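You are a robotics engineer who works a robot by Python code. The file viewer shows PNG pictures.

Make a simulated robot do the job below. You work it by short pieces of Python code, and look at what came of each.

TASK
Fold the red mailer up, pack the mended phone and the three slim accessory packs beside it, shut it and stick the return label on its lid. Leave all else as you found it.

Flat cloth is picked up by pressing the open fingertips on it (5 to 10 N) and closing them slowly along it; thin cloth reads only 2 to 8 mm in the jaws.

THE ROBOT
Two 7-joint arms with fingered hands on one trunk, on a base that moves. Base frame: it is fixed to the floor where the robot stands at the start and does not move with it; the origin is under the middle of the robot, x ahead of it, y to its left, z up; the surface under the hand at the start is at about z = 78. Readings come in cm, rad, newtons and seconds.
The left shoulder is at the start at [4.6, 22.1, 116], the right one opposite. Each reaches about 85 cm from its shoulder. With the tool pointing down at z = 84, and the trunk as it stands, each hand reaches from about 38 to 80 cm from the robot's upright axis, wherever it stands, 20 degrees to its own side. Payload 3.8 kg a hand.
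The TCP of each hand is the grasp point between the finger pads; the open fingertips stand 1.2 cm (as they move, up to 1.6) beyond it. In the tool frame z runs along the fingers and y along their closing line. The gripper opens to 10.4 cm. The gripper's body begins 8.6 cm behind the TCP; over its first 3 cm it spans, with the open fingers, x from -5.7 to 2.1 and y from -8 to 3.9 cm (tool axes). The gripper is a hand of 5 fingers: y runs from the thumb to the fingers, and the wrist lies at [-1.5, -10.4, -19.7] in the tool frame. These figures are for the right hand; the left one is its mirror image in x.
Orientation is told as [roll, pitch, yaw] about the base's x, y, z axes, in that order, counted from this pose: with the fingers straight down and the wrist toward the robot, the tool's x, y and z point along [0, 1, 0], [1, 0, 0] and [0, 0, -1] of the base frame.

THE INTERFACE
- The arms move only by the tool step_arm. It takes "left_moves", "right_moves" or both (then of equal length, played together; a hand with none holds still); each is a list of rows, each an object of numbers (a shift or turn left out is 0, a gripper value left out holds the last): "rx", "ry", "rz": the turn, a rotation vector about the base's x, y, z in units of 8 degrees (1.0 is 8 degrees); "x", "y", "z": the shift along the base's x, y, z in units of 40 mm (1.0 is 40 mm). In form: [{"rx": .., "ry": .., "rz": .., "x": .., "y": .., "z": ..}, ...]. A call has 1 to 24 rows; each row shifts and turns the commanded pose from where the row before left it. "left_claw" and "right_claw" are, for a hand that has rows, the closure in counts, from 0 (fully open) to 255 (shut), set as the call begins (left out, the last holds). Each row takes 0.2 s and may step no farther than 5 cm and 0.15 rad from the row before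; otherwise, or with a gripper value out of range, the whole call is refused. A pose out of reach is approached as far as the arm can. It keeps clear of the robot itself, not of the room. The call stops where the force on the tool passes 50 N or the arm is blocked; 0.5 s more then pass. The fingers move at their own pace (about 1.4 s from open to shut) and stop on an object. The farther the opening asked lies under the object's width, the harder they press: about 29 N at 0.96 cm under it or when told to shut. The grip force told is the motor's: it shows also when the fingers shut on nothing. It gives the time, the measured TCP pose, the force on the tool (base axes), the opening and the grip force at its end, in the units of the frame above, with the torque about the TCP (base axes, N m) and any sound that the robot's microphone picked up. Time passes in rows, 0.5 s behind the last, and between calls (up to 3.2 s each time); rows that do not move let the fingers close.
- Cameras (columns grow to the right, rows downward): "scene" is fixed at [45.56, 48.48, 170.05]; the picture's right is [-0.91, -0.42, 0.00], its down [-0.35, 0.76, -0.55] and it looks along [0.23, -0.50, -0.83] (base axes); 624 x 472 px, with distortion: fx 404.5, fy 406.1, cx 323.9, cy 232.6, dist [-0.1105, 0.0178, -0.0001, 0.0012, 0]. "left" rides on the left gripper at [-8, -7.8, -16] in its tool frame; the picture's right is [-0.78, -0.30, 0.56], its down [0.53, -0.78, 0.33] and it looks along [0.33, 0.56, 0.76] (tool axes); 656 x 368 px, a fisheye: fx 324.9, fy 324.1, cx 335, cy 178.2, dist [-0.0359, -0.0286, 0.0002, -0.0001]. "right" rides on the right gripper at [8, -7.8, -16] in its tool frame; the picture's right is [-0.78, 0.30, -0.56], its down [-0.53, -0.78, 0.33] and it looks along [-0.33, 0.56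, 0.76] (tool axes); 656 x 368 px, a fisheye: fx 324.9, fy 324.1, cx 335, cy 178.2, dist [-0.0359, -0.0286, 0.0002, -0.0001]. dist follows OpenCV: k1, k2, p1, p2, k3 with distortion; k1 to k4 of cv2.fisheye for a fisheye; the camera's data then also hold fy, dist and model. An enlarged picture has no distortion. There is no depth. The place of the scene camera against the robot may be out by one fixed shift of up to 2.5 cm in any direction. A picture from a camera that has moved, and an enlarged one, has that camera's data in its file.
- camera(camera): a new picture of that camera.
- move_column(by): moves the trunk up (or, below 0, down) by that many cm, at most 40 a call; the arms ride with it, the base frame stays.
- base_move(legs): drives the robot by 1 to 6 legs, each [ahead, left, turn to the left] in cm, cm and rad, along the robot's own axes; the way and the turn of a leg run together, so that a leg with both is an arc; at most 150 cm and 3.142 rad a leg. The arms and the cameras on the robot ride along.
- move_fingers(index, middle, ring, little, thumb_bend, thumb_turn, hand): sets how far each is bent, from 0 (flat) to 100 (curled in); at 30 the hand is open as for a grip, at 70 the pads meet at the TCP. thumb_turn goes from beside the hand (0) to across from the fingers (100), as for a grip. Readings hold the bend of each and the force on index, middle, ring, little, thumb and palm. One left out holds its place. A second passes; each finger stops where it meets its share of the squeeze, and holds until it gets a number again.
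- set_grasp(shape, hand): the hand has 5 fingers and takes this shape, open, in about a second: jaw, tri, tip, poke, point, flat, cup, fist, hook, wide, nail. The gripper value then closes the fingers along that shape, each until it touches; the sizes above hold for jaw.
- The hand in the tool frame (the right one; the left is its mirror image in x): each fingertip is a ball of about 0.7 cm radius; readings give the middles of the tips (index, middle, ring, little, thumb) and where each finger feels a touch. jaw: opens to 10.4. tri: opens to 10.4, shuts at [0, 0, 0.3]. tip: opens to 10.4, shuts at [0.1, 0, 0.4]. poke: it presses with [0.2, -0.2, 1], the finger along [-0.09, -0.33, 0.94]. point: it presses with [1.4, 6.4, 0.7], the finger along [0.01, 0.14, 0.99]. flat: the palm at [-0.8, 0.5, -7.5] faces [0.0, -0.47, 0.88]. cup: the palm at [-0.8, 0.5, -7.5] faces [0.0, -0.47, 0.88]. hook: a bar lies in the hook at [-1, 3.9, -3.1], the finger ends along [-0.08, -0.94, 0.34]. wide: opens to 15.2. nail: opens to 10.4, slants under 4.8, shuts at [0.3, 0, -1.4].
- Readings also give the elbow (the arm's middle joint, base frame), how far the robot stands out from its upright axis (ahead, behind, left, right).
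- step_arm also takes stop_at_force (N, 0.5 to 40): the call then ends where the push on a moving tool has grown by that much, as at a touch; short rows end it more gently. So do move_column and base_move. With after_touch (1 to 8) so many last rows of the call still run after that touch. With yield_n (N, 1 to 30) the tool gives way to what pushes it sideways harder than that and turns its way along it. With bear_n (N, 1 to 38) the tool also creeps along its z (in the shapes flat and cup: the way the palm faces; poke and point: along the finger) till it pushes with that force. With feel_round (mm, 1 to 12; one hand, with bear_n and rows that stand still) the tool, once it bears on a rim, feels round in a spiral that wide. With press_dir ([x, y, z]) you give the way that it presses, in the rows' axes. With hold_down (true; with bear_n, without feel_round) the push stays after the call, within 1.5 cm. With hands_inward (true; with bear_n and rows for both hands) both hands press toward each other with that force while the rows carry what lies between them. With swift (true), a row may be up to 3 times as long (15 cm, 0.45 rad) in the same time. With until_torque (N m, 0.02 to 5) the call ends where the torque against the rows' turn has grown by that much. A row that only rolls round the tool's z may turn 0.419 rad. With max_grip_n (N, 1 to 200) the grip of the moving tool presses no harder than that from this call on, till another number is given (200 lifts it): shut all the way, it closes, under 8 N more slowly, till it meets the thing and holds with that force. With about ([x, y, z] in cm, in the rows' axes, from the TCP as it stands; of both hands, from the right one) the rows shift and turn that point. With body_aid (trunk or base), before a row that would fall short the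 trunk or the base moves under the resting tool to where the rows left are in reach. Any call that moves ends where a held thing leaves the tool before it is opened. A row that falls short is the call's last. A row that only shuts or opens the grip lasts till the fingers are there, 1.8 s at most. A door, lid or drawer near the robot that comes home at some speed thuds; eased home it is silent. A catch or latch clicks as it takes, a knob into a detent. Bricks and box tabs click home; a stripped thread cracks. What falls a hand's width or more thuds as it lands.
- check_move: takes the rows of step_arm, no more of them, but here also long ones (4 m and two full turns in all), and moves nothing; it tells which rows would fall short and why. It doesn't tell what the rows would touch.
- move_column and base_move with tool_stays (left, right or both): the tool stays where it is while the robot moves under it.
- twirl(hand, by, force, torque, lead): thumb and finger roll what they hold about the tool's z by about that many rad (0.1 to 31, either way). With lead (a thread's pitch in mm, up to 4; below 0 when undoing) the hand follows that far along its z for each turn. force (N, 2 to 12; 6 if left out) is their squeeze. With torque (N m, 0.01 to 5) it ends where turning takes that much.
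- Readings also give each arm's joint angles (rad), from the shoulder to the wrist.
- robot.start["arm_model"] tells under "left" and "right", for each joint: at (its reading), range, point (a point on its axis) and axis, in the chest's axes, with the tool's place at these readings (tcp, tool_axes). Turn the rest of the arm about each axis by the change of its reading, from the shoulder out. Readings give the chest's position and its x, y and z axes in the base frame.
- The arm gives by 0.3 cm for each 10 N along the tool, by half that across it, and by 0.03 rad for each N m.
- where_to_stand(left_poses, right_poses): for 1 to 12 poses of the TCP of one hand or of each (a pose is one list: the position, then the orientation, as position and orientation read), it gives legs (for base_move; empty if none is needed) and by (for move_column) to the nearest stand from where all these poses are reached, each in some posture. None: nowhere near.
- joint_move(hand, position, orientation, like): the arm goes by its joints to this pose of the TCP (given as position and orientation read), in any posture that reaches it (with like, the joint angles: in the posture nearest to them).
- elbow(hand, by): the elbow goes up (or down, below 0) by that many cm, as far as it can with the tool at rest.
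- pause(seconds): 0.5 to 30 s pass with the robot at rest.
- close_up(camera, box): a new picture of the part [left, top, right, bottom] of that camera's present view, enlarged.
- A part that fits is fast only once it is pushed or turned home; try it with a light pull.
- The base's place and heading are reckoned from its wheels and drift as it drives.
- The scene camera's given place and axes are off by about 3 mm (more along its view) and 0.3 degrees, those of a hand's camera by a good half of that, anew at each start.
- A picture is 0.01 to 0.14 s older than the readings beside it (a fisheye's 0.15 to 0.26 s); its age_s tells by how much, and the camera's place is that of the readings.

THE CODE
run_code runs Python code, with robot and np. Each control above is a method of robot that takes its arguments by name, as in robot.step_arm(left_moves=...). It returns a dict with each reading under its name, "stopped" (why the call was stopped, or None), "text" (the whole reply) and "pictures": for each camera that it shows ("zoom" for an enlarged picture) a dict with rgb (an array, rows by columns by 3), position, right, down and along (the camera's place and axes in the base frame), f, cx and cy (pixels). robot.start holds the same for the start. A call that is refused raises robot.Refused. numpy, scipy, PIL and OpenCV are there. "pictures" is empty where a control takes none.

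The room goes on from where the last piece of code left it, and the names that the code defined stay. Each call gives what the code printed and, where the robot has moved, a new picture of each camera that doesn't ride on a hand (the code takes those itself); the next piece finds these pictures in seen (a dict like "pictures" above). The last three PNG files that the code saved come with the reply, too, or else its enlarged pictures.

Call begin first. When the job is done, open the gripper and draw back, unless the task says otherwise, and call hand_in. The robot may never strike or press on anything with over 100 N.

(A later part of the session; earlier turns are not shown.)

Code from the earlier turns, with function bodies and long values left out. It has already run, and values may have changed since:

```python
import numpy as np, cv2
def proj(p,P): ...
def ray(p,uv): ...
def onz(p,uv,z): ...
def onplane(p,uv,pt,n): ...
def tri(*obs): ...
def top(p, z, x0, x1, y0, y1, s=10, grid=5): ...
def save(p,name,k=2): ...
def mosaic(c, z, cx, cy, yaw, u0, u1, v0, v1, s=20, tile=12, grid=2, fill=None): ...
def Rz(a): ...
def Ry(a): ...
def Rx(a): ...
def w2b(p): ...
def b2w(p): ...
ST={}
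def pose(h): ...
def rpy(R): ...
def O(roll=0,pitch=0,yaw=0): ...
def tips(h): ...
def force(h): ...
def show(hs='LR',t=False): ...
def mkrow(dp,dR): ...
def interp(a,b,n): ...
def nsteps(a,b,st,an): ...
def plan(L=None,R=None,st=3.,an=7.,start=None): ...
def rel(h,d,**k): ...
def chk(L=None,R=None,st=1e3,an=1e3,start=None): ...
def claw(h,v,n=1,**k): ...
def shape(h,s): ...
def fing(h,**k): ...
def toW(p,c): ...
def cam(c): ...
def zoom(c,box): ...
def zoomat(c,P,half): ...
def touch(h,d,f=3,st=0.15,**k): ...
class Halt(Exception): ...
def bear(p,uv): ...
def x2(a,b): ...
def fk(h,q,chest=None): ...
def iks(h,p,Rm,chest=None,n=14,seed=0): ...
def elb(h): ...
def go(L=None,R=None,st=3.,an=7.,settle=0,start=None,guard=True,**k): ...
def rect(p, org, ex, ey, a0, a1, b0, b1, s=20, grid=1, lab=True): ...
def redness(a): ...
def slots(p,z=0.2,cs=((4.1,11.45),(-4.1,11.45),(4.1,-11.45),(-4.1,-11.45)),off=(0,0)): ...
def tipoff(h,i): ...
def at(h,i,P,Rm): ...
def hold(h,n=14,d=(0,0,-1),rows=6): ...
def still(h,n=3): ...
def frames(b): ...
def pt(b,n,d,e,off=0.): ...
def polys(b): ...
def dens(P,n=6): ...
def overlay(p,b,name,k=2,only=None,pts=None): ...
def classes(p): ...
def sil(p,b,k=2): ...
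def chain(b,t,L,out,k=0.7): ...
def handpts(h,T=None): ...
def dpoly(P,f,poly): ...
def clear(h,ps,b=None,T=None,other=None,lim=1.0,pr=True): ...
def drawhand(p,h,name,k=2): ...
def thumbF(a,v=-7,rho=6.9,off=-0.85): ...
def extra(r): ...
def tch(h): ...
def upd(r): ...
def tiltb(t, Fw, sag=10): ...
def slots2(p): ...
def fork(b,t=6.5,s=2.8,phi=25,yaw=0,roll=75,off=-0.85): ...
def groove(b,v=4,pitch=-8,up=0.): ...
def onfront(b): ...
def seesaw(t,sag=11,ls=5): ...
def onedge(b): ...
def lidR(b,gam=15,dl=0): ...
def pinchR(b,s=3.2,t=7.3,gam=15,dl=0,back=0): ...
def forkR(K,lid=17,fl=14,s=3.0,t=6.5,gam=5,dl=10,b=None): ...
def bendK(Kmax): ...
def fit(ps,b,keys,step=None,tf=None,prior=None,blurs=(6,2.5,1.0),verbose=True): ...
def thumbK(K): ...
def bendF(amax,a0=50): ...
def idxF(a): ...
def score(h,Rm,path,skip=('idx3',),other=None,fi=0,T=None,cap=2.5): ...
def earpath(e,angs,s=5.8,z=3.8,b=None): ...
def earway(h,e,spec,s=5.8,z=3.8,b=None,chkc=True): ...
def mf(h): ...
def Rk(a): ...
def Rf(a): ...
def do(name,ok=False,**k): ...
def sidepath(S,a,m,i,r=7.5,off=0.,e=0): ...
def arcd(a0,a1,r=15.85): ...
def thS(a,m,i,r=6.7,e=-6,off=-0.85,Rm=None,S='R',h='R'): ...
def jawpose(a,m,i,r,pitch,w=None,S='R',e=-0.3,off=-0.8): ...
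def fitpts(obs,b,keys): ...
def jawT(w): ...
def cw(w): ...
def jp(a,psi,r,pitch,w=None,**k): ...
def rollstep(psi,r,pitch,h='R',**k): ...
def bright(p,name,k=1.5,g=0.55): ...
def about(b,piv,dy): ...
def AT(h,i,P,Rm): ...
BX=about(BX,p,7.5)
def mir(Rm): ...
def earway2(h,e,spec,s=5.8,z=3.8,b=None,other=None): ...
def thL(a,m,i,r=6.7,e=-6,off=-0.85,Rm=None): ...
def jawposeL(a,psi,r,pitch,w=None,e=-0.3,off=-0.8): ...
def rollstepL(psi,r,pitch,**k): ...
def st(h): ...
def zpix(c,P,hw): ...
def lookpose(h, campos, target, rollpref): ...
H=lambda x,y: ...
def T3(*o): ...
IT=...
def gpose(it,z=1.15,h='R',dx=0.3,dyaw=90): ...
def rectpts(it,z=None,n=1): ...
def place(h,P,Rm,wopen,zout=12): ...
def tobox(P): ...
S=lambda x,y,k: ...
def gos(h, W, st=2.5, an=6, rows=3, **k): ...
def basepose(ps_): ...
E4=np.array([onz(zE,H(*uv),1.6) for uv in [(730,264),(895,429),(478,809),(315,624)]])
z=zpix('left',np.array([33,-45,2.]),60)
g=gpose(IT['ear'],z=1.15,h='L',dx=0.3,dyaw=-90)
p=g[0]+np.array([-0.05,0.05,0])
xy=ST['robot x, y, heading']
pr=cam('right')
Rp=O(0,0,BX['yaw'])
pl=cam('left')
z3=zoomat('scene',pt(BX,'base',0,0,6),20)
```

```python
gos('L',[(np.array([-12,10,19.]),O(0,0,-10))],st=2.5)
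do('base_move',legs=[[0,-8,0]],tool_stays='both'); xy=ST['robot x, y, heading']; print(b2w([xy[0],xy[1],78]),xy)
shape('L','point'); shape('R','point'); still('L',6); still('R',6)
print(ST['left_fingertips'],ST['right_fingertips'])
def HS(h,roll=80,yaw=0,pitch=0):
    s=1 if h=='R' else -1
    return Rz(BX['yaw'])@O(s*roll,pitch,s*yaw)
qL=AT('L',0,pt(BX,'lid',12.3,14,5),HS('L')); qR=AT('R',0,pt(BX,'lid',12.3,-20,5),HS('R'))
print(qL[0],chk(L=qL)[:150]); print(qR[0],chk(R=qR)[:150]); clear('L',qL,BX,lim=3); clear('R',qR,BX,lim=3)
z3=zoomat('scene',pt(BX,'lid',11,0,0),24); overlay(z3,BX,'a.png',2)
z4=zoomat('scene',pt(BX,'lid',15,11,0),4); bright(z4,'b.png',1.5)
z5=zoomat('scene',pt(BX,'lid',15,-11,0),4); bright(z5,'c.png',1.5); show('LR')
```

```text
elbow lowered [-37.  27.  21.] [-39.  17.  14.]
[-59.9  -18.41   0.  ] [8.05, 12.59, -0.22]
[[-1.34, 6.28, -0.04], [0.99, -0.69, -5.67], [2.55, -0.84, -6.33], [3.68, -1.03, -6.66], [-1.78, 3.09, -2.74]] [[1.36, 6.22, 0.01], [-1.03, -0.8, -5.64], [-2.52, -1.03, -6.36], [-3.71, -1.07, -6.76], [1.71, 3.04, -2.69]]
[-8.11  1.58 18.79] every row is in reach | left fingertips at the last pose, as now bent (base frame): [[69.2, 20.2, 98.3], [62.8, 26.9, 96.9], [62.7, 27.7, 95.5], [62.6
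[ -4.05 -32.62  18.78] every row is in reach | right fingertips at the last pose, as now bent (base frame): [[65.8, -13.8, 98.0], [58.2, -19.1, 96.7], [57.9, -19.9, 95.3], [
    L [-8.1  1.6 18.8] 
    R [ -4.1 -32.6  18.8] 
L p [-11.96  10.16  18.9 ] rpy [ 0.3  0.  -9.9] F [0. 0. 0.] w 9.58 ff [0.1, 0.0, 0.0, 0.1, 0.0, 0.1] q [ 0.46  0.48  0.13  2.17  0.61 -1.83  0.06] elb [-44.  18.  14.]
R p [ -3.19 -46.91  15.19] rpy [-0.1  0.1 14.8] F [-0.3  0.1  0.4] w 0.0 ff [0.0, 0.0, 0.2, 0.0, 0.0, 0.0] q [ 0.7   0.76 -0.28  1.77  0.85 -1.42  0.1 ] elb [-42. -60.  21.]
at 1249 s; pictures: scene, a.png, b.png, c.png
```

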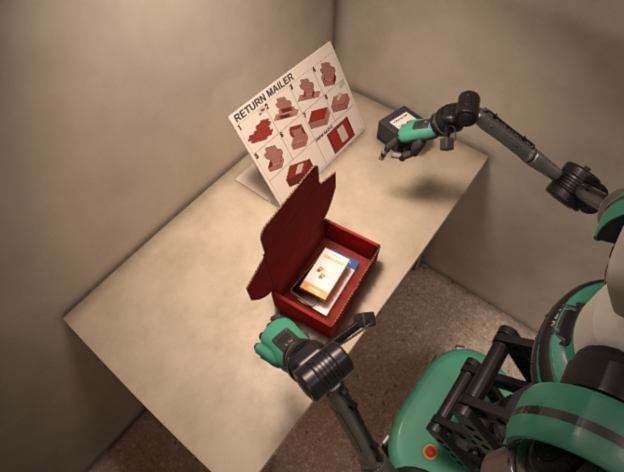

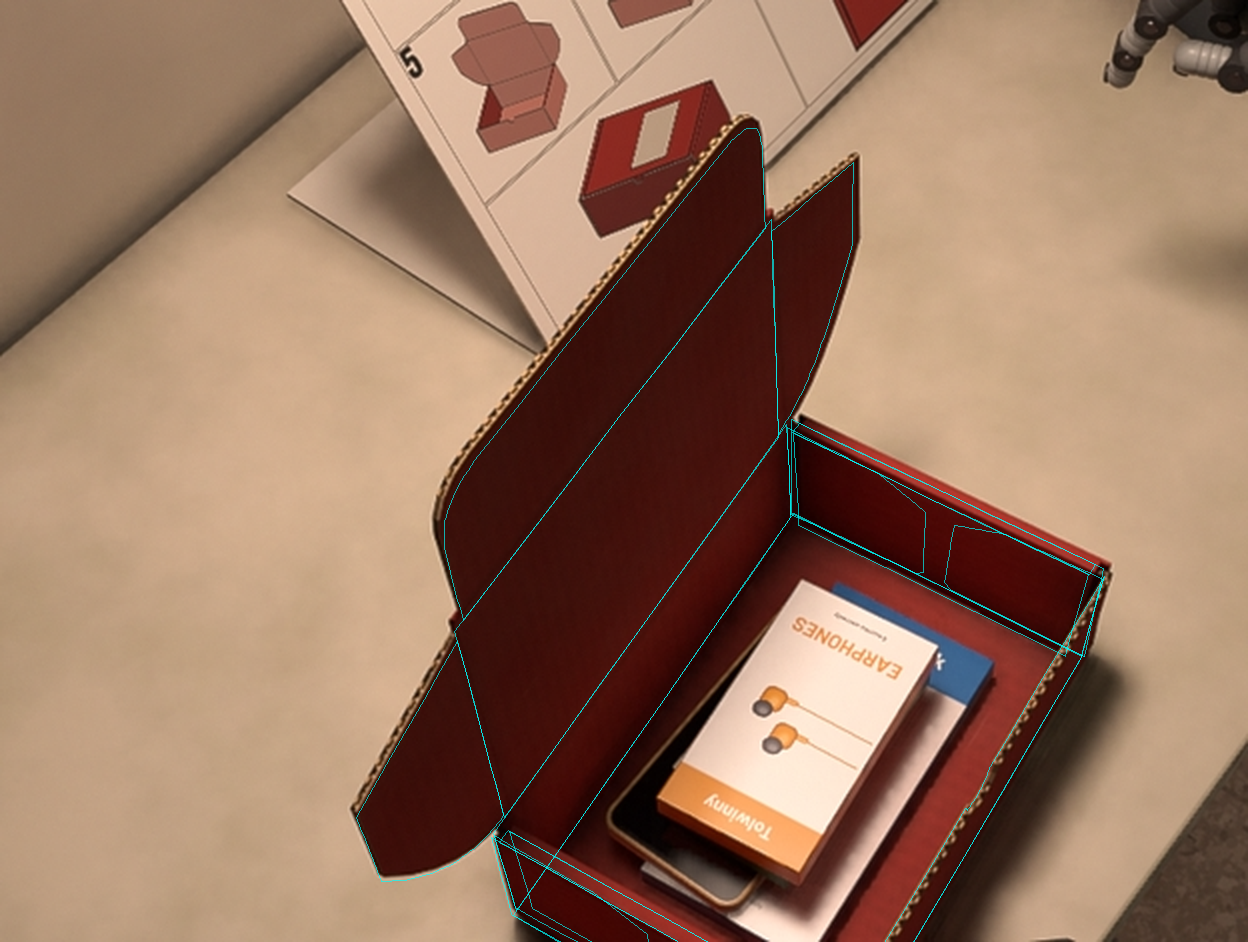

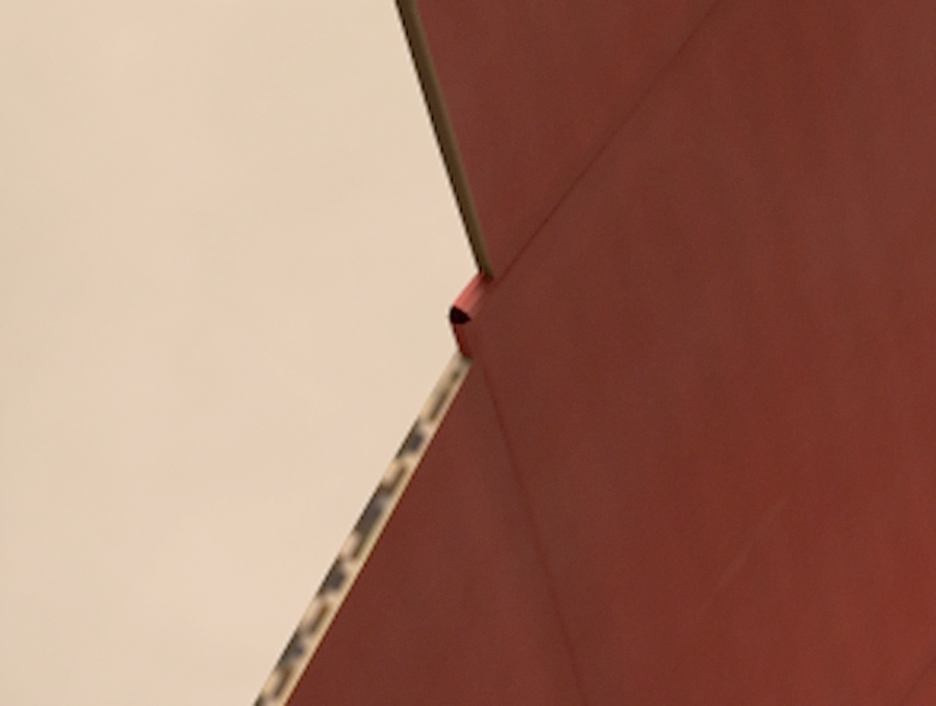

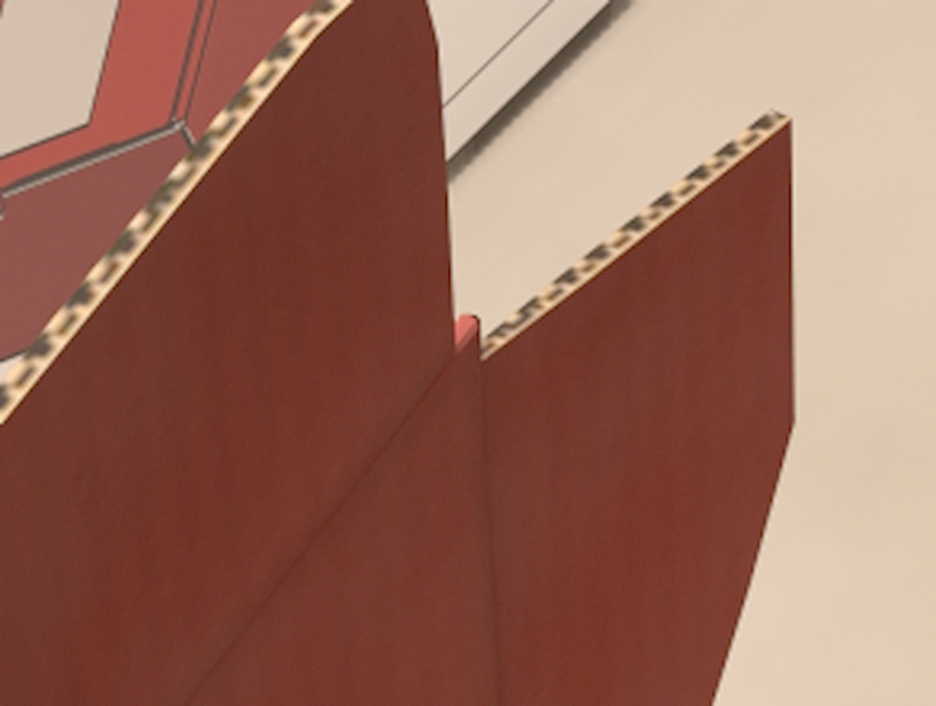

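```python
for h in 'LR':
    fing(h,thumb_turn=100,thumb_bend=100); still(h,8)
print(ST['left_fingertips'],ST['left_bend'],ST['right_fingertips'],ST['right_bend'])
pl=cam('left'); pr=cam('right'); z3=zoomat('scene',pt(BX,'base',0,0,10),26)
b=fit([z3,pl,pr],BX,['u','v','yaw']); print(b['u'],b['v'],b['yaw'])
def BB(**k): return dict(BX,**k)
supL=lambda lid,t=12.5,e=8.4,off=0.87,Rm=None: AT('L',0,pt(BB(lid=lid),'lid',t,e,off),HS('L') if Rm is None else Rm)
tukR=lambda lid,th,s=5.6,e=-8.2,off=-0.87,Rm=None: AT('R',0,pt(BB(lid=lid,tuck=th),'tuck',s,e,off),HS('R') if Rm is None else Rm)
for lid,th in [(0,0),(10,3),(22,8),(22,30),(22,55),(22,80),(22,108)]:
    bb=BB(lid=lid,tuck=th); print(lid,th,chk(L=supL(22),R=tukR(lid,th))[:60]); clear('L',supL(22),bb,lim=1.5); clear('R',tukR(lid,th),bb,other=supL(22),lim=1.5)
```

```text
[[-1.34, 6.28, -0.04], [0.99, -0.69, -5.67], [2.55, -0.84, -6.33], [3.68, -1.03, -6.66], [-1.4, 3.64, -3.75]] [29.0, 100.0, 100.0, 100.0, 100.0, 90.0] [[1.36, 6.22, 0.01], [-1.03, -0.8, -5.64], [-2.52, -1.03, -6.36], [-3.71, -1.07, -6.76], [1.33, 3.61, -3.58]] [29.0, 100.0, 100.0, 100.0, 100.0, 91.0]
fit 175.7 {'u': -3.37, 'v': -12.36, 'yaw': 6.08}
-3.373986863896991 -12.364466277981109 6.07681474753682
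0 0 every row is in reach | left fingertips at the last pose, as
    L [-7.8 -4.  17.8] 
    R [  0.8 -20.2  27. ] tuck/idx3:0.04 tuck/idx2:0.19 tuck/idx1:1.41 tuck/th3:1.47
10 3 every row is in reach | left fingertips at the last pose, as
    L [-7.8 -4.  17.8] 
    R [ -3.1 -20.6  26.9] tuck/idx3:0.04 tuck/idx2:0.23 tuck/idx1:1.45 tuck/th3:1.46
22 8 every row is in reach | left fingertips at the last pose, as
    L [-7.8 -4.  17.8] lid/idx2:-0.36 lid/idx3:-0.31 fL/idx2:-0.23 fL/idx1:-0.06 fL/idx3:0.1 lid/idx1:1.04
    R [ -7.7 -21.2  25.8] tuck/idx3:0.04 tuck/idx2:0.27 tuck/idx1:1.49
22 30 every row is in reach | left fingertips at the last pose, as
    L [-7.8 -4.  17.8] lid/idx2:-0.36 lid/idx3:-0.31 fL/idx2:-0.23 fL/idx1:-0.06 fL/idx3:0.1 lid/idx1:1.04
    R [ -9.6 -21.4  24.7] tuck/idx3:0.04 tuck/idx2:0.29
22 55 every row is in reach | left fingertips at the last pose, as
    L [-7.8 -4.  17.8] lid/idx2:-0.36 lid/idx3:-0.31 fL/idx2:-0.23 fL/idx1:-0.06 fL/idx3:0.1 lid/idx1:1.04
    R [-11.  -21.6  22.7] tuck/idx3:0.04 tuck/idx2:0.23
22 80 every row is in reach | left fingertips at the last pose, as
    L [-7.8 -4.  17.8] lid/idx2:-0.36 lid/idx3:-0.31 fL/idx2:-0.23 fL/idx1:-0.06 fL/idx3:0.1 tuck/th2:0.49 tuck/th3:0.69 lid/idx1:1.04
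    R [-11.5 -21.6  20.3] tuck/idx3:0.04 tuck/idx2:0.11
22 108 every row is in reach | left fingertips at the last pose, as
    L [-7.8 -4.  17.8] lid/idx2:-0.36 lid/idx3:-0.31 fL/idx2:-0.23 fL/idx1:-0.06 fL/idx3:0.1 tuck/th3:0.7 tuck/mid1:0.95 tuck/mid2:1.02 lid/idx1:1.04
    R [-10.7 -21.5  17.7] tuck/idx2:-0.04 tuck/idx3:0.01
at 1255 s; pictures: scene, 1258_zoom.png
```

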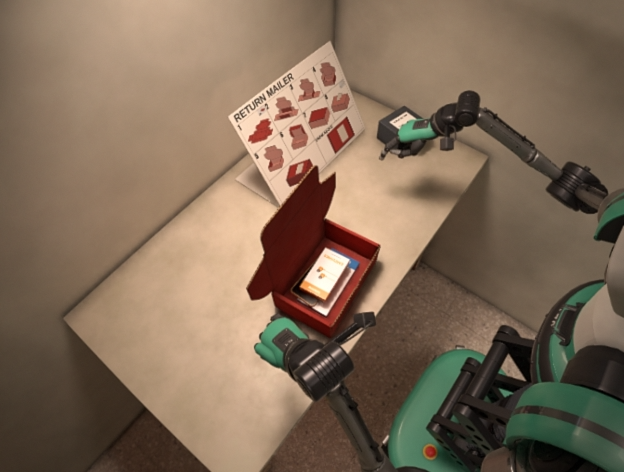

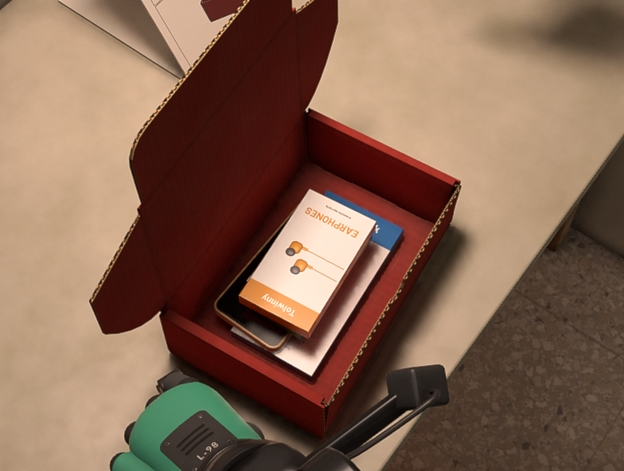

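```python
BX.update(u=-3.37,v=-12.33,yaw=6.3)
RsL=HS('L',80,-15)
qs=supL(22,Rm=RsL); clear('L',qs,BB(lid=22,tuck=108),lim=1.5); clear('L',qs,BB(lid=22,tuck=60),lim=1.5)
AL=[(np.array([-12,8,19.]),HS('L',45,-8)),supL(22,e=14,off=2,Rm=RsL),qs]
R0_=HS('R',80,4)
AR=[(np.array([-4,-42,22.]),HS('R',40,3)),tukR(0,0,e=-21,off=-1.6,Rm=R0_),tukR(0,0,e=-14,off=-1.6,Rm=R0_),tukR(0,0,off=-1.6,Rm=R0_)]
for w in AL: clear('L',w,BX,lim=2)
for w in AR: clear('R',w,BX,lim=2)
gos('L',AL,st=2,an=6); gos('R',AR,st=2,an=6); show('LR')
z3=zoomat('scene',pt(BX,'lid',12,0,0),26); overlay(z3,BX,'a.png',1.5,pts=[tips('L')[0],tips('R')[0]])
pl=cam('left'); overlay(pl,BX,'b.png',2); pr=cam('right'); overlay(pr,BX,'c.png',2)
```

```text
L [-7.4 -5.8 17.8] tuck/mid1:-0.06 tuck/mid2:0.01 lid/idx3:0.04 lid/idx2:0.09 tuck/th3:0.11 fL/idx2:0.32 fL/idx3:0.4 tuck/idx2:0.78 fL/idx1:1
    L [-7.4 -5.8 17.8] lid/idx3:0.04 lid/idx2:0.09 fL/idx2:0.32 fL/idx3:0.4 fL/idx1:1 tuck/th2:1.31
    L [-12.   8.  19.] 
    L [-9.1 -0.3 17.4] 
    L [-7.4 -5.8 17.8] 
    R [ -4. -42.  22.] 
    R [  2.9 -33.4  27. ] 
    R [  2.2 -26.5  27. ] 
    R [  1.5 -20.7  27. ] tuck/th3:0.92 tuck/idx3:1.03 tuck/idx2:1.32 tuck/mid1:1.35 tuck/mid2:1.42
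L p [-7.49 -5.82 17.76] rpy [-79.9   0.1  21.5] F [-0.5  0.6 -0.3] w 3.01 ff [0.1, 0.0, 0.0, 0.0, 0.0, 0.0] q [ 0.    0.22  0.06  2.11  0.99 -0.71  0.79] elb [-55.  11.   9.]
R p [  1.58 -20.54  26.96] rpy [80.2 -0.2 10.5] F [ 0.5 -1.1 -0.1] w 3.02 ff [0.0, 0.0, 0.0, 0.0, 0.0, 0.0] q [ 0.79  0.21 -0.2   1.4   1.45 -1.08  0.5 ] elb [-35. -46.  17.]
at 1271 s; pictures: scene, a.png, b.png, c.png
```

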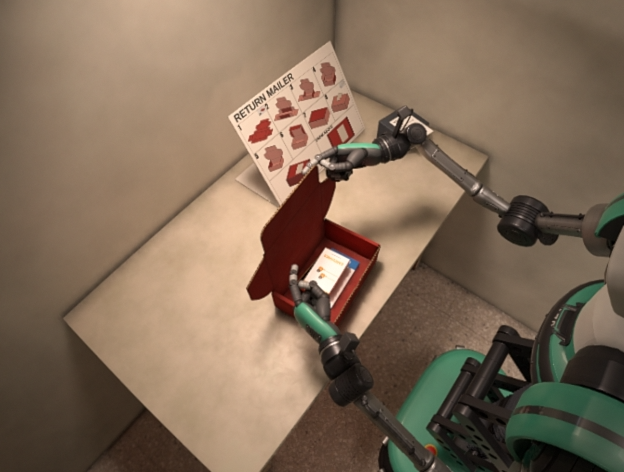

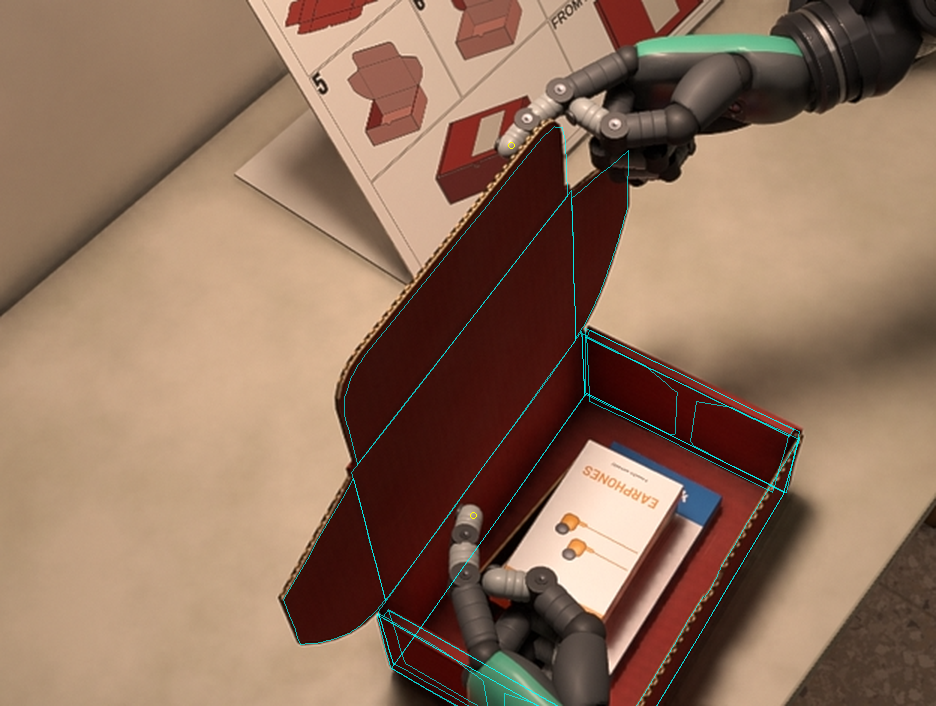

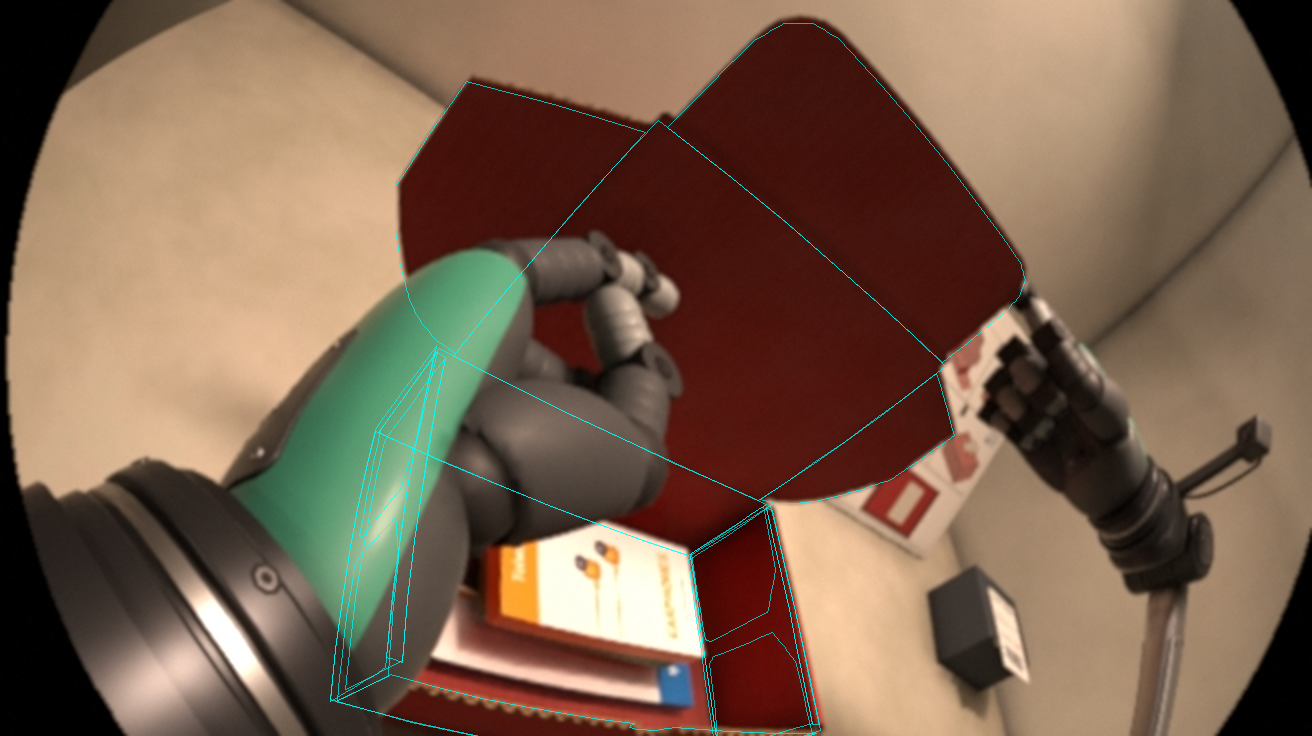

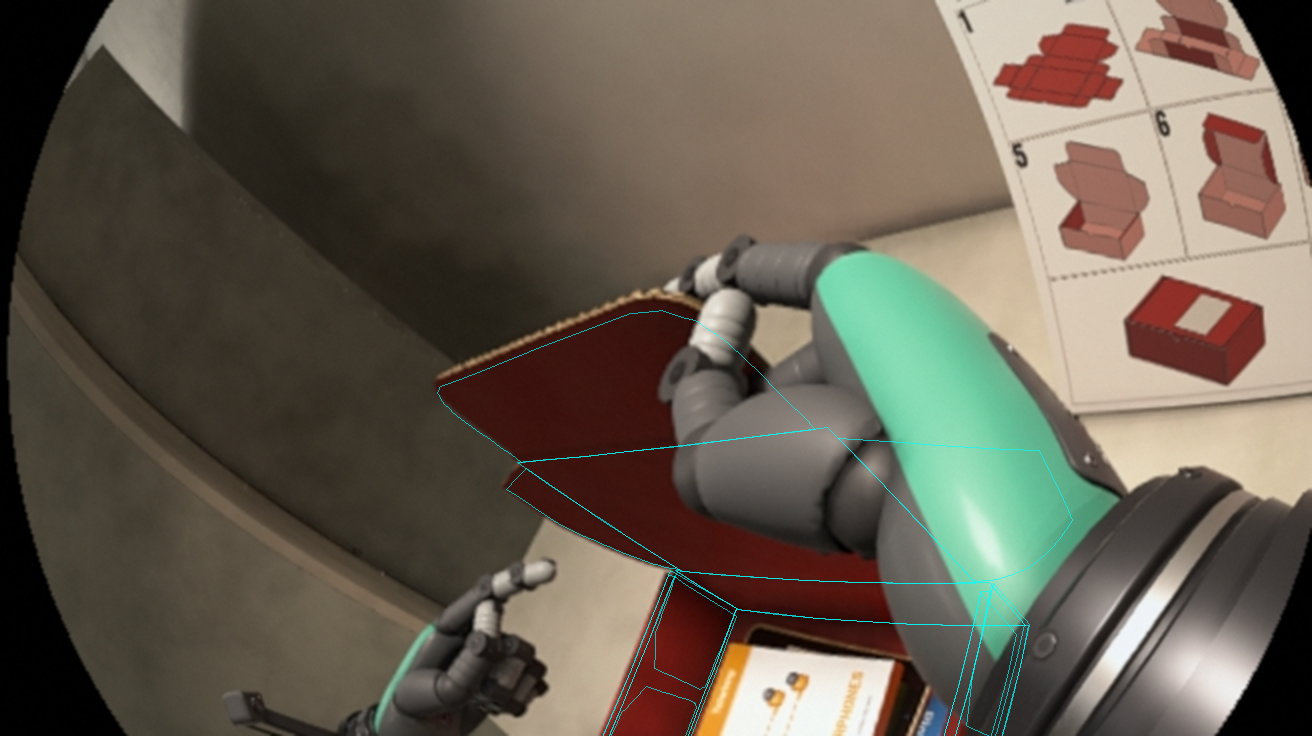

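```python
qs=supL(22,e=9.4,Rm=RsL); clear('L',qs,BB(lid=22,tuck=108),lim=1.5); go(L=qs,st=1)
def Rt(th): return HS('R',80-8*min(th,100)/100,4-12*min(th,100)/100)
W=[tukR(l,th,Rm=Rt(th)) for l,th in [(0,0),(7,2),(15,5),(22,9),(22,22),(22,36),(22,50)]]
go(R=W,st=0.7,an=3); print(force('L'),force('R'),ST['left_finger forces'],ST['right_finger forces'],ST['left_fingertips'][0],ST['right_fingertips'][0])
bb=BB(lid=22,tuck=50)
z3=zoomat('scene',pt(BX,'lid',10,0,3),26); overlay(z3,bb,'a.png',1.5,pts=[tips('L')[0],tips('R')[0]])
pl=cam('left'); overlay(pl,bb,'b.png',2); pr=cam('right'); overlay(pr,bb,'c.png',2)
```

```text
L [-7.5 -4.8 17.8] lid/idx3:0.04 fL/idx2:0.09 lid/idx2:0.12 fL/idx3:0.14 tuck/mid1:0.75 tuck/mid2:0.82 tuck/th3:0.99 fL/idx1:1 tuck/idx3:1.12
[-1.45  0.09 -0.8 ] [ 1.33 -0.02  2.  ] [1.4, 0.0, 0.1, 0.0, 0.0, 0.1] [2.0, 0.0, 0.0, 0.1, 0.0, 0.0] [-1.32, 6.26, -0.07] [1.51, 6.47, -0.07]
at 1276 s; pictures: scene, a.png, b.png, c.png
```

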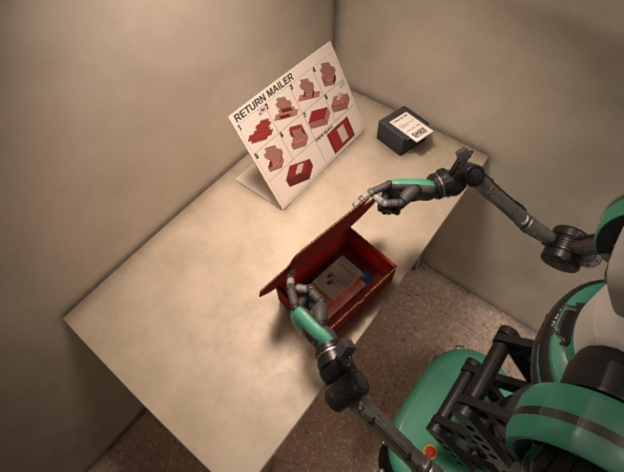

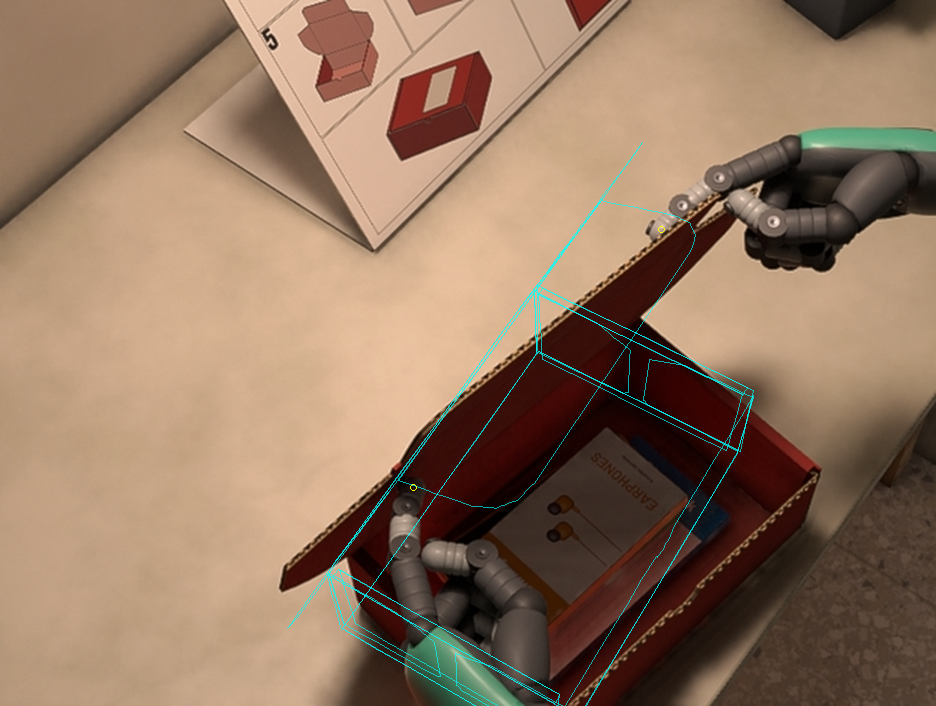

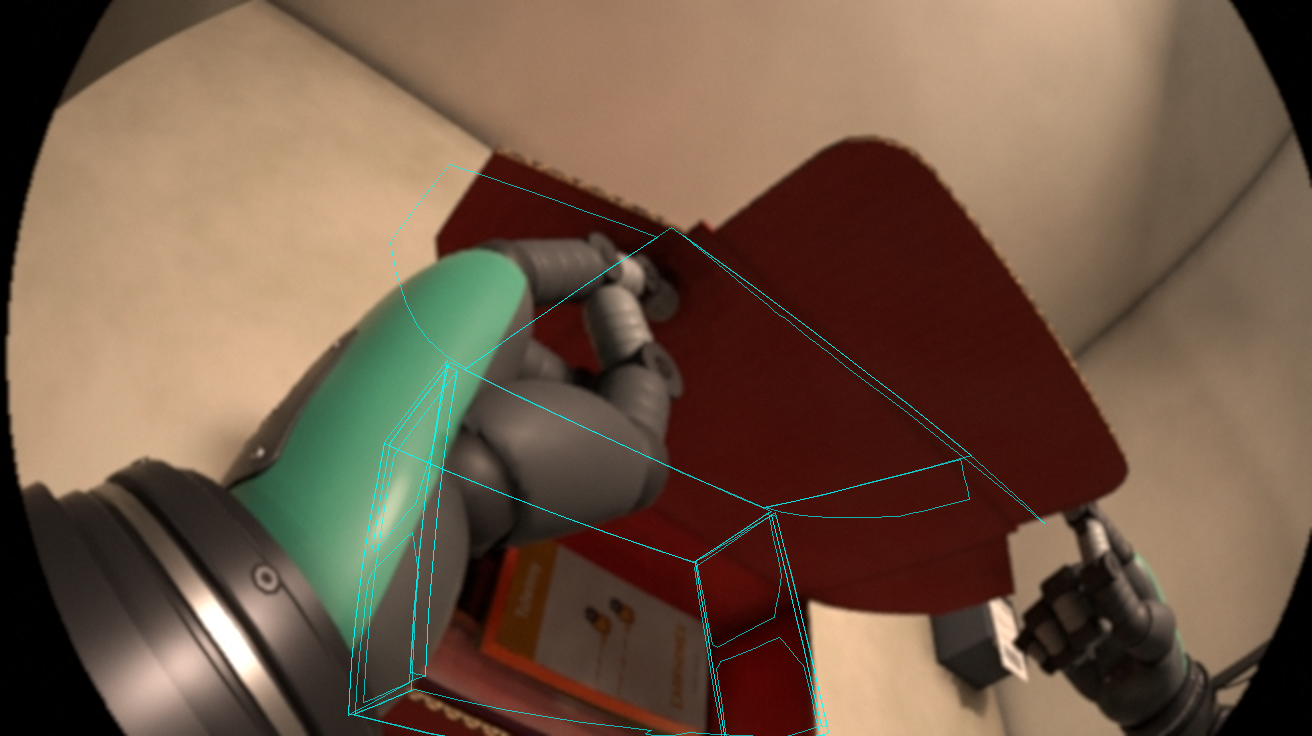

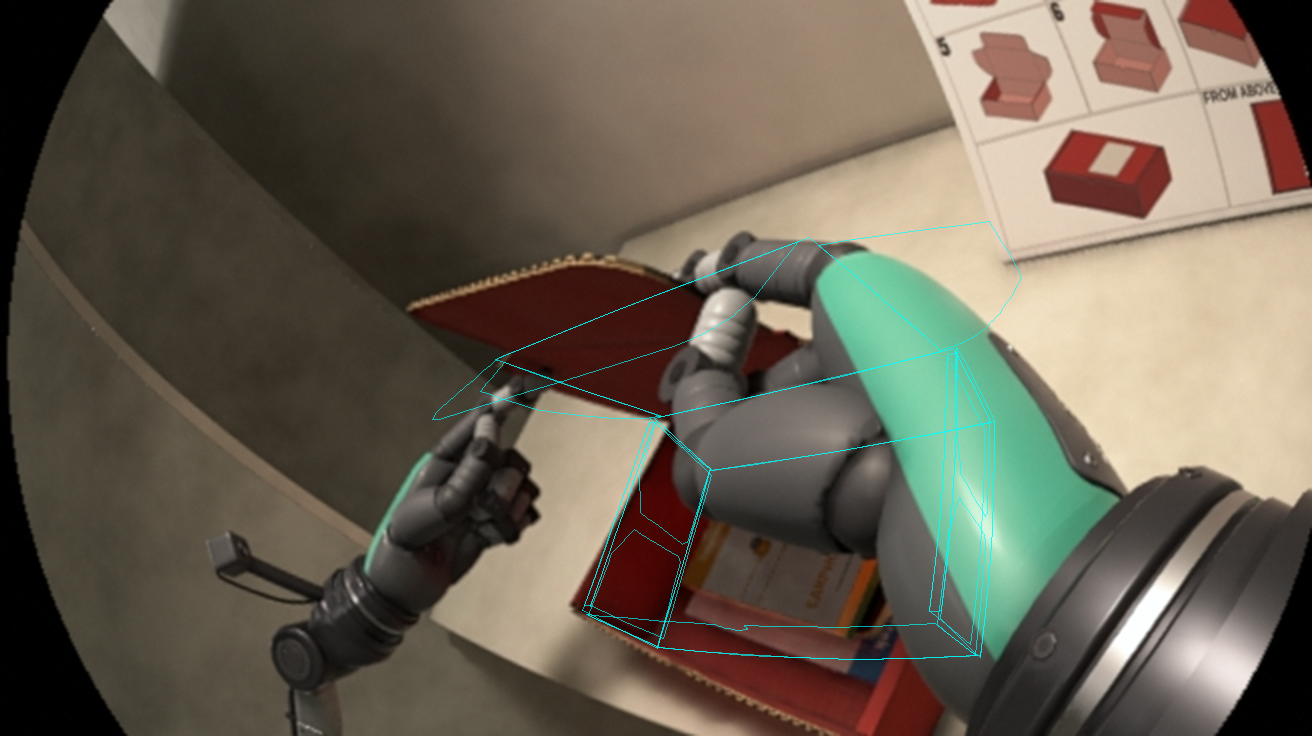

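```python
p=pose('R')[0]
go(R=[(p+np.array([3,0,2.2]),None),(p+np.array([7,-1.5,3.5]),None),(p+np.array([9,-4,4]),None),(p+np.array([9,-11,4]),None)],st=1.0)
show('LR')
z3=zoomat('scene',pt(BX,'lid',5,0,5),30); pl=cam('left'); pr=cam('right')
b=dict(BX,u=-7,v=-12,yaw=-7,lid=8,tuck=8)
b=fit([z3,pl,pr],b,['u','v','yaw','lid','tuck'])
overlay(z3,b,'a.png',1.5,pts=[tips('L')[0],tips('R')[0]]); overlay(pl,b,'b.png',2); overlay(pr,b,'c.png',2)
```

```text
L p [-7.54 -4.83 17.9 ] rpy [-80.3  -0.7  20.9] F [-0.3 -0.3  0.5] w 3.01 ff [0.1, 0.0, 0.0, 0.0, 0.1, 0.0] q [ 0.    0.25  0.08  2.1   1.06 -0.71  0.75] elb [-56.  11.   9.]
R p [ -1.86 -32.74  27.14] rpy [76.1  0.1  4.5] F [-0.3 -0.2  0.4] w 3.03 ff [0.0, 0.1, 0.0, 0.1, 0.0, 0.1] q [ 0.62  0.44 -0.01  1.63  1.51 -1.18  0.56] elb [-40. -53.  16.]
fit 293.2 {'u': -6.61, 'v': -12.25, 'yaw': -9.02, 'lid': 6.92, 'tuck': 1.39}
at 1281 s; pictures: scene, a.png, b.png, c.png
```

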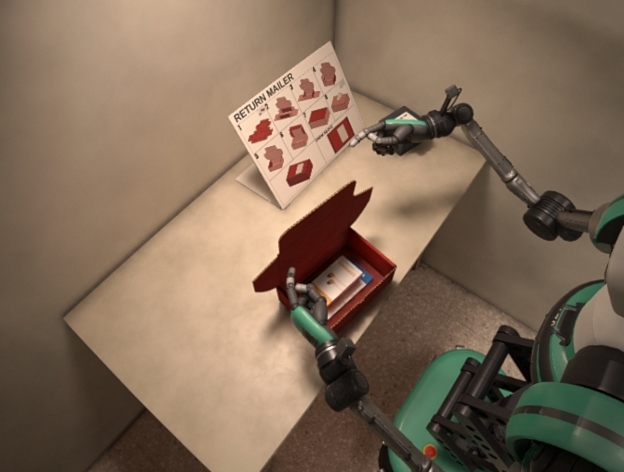

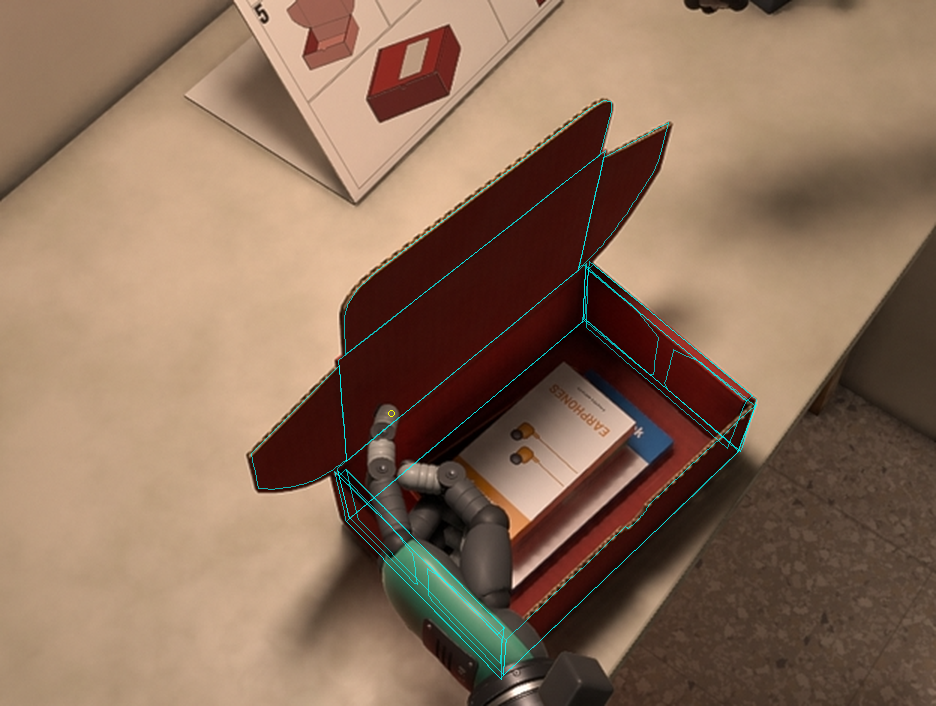

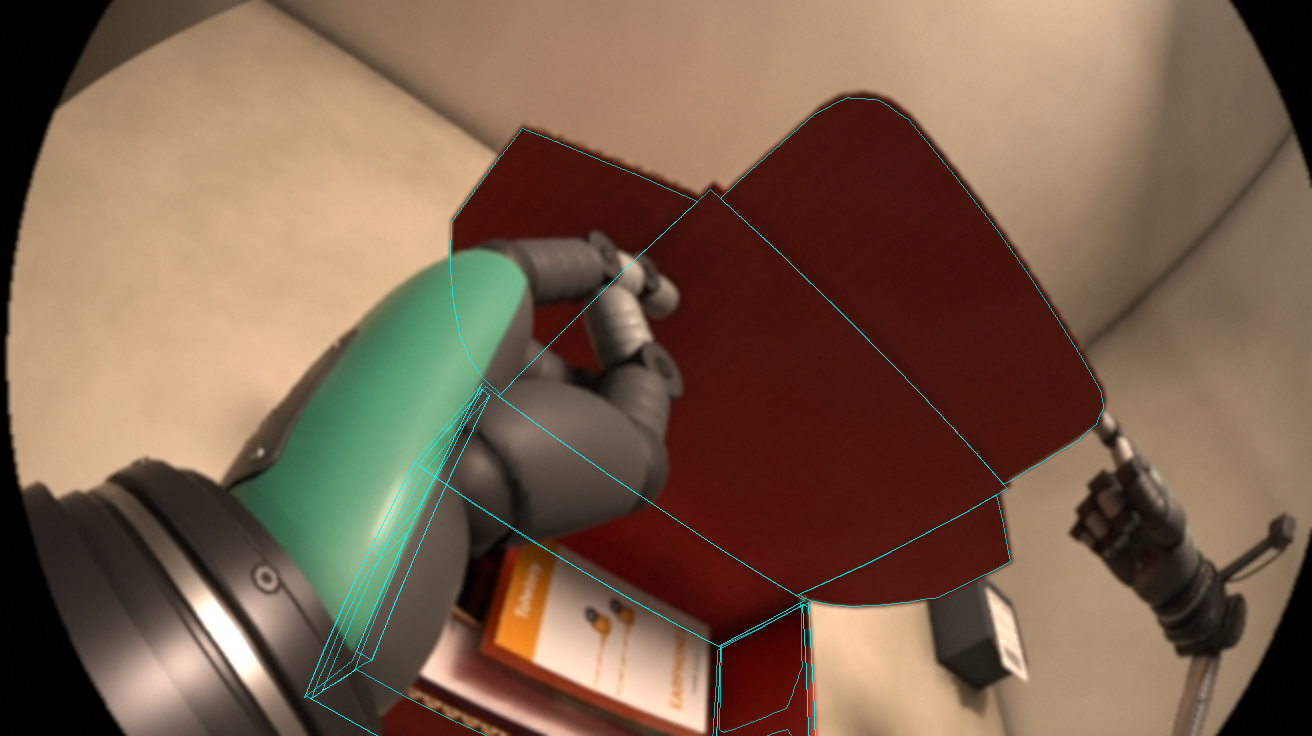

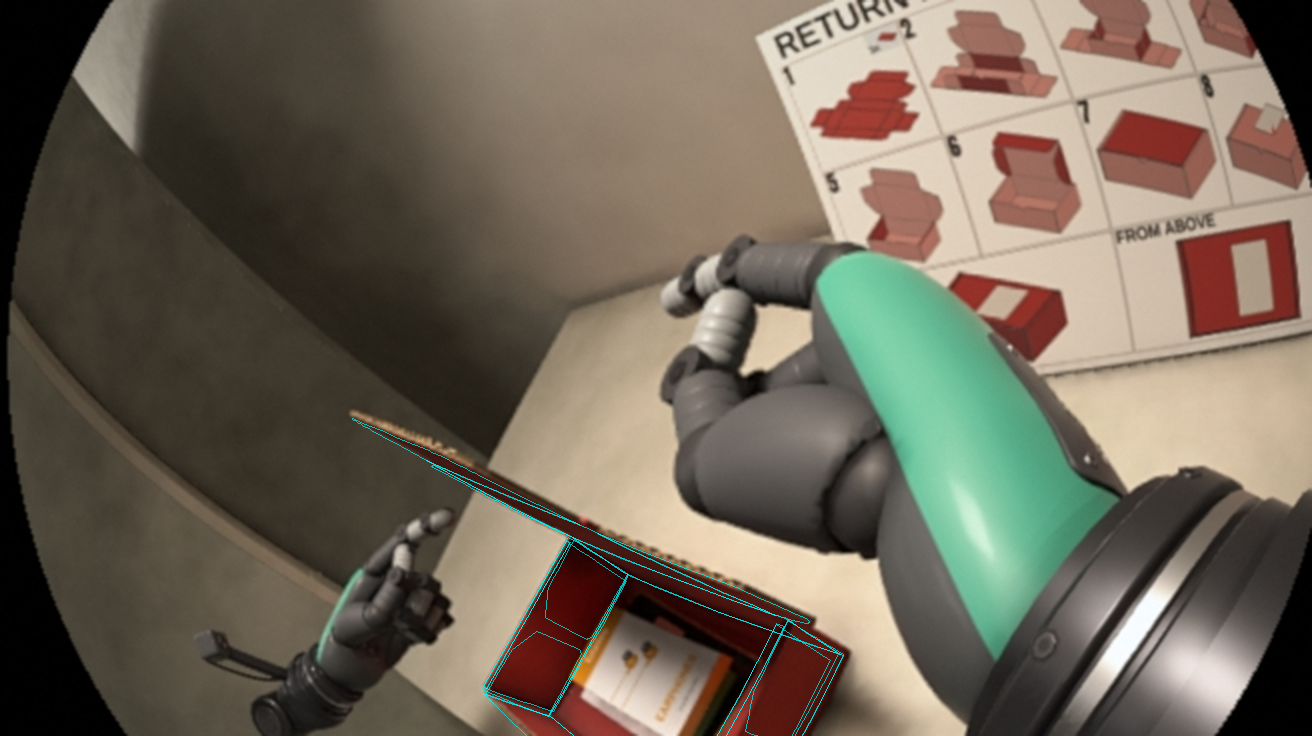

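```python
BX.update({k:b[k] for k in ('u','v','yaw','lid','tuck')})
Rq=O(35,-12,0)
W=[(np.array([-12,-38,24.]),O(60,-5,0)),(np.array([-21,-32,12.]),Rq),AT('R',0,pt(BX,'base',-10.5,-9,5),Rq),AT('R',0,pt(BX,'base',-9.8,-9,2.0),Rq)]
P1=pt(BX,'base',-8.7,-9,2.0); W2=[AT('R',0,P1,Rq),AT('R',0,P1+np.array([5.3,0,0]),Rq)]
for w in W+W2[:1]: clear('R',w,BX,other=pose('L'),lim=1.5)
print(chk(R=W+W2)[:150])
gos('R',W,st=2.5,an=6); show('R')
go(R=W2,st=0.4); print(force('R'))
go(R=(pose('R')[0]+np.array([-2.5,-2,5]),None),st=1.5)
z3=zoomat('scene',pt(BX,'lid',5,0,5),30); pl=cam('left'); pr=cam('right')
b=fit([z3,pl,pr],dict(BX,u=-3,yaw=2),['u','v','yaw','lid','tuck'])
overlay(z3,b,'a.png',1.5,pts=[tips('L')[0],tips('R')[0]]); overlay(pl,b,'b.png',2); overlay(pr,b,'c.png',2)
```

```text
R [-12. -38.  24.] 
    R [-21. -32.  12.] 
    R [-24.4 -20.6   3. ] F/idx2:1.45
    R [-23.7 -20.7   0. ] F/idx2:0.86 F/idx3:0.91 eFR/idx2:1.29 F/idx1:1.37 eFR/idx1:1.37 sR/idx2:1.43 sR/idx1:1.45 table/idx3:1.47
    R [-22.6 -20.9   0. ] F/idx2:-0.24 F/idx3:-0.19 eFR/idx2:0.25 F/idx1:0.27 eFR/idx1:0.27 sR/idx1:0.36 sR/idx2:0.39 iR/idx2:0.75 eFR/idx3:0.95
every row is in reach | right fingertips at the last pose, as now bent (base frame): [[55.2, 1.0, 80.2], [46.7, -2.4, 81.9], [46.2, -4.0, 81.5], [46.0
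R p [-23.76 -20.88   0.19] rpy [ 34.9 -12.1  -0.1] F [-0.1  0.3 -0.5] w 3.03 ff [0.0, 0.0, 0.1, 0.1, 0.0, 0.1] q [-0.39  0.26 -0.35  2.27  0.22 -0.68  0.49] elb [-68. -47.  12.]
[-1.18 -1.18  0.1 ]
fit 230.6 {'u': -3.21, 'v': -12.18, 'yaw': 1.2, 'lid': 6.16, 'tuck': 0.73}
at 1295 s; pictures: scene, a.png, b.png, c.png
```

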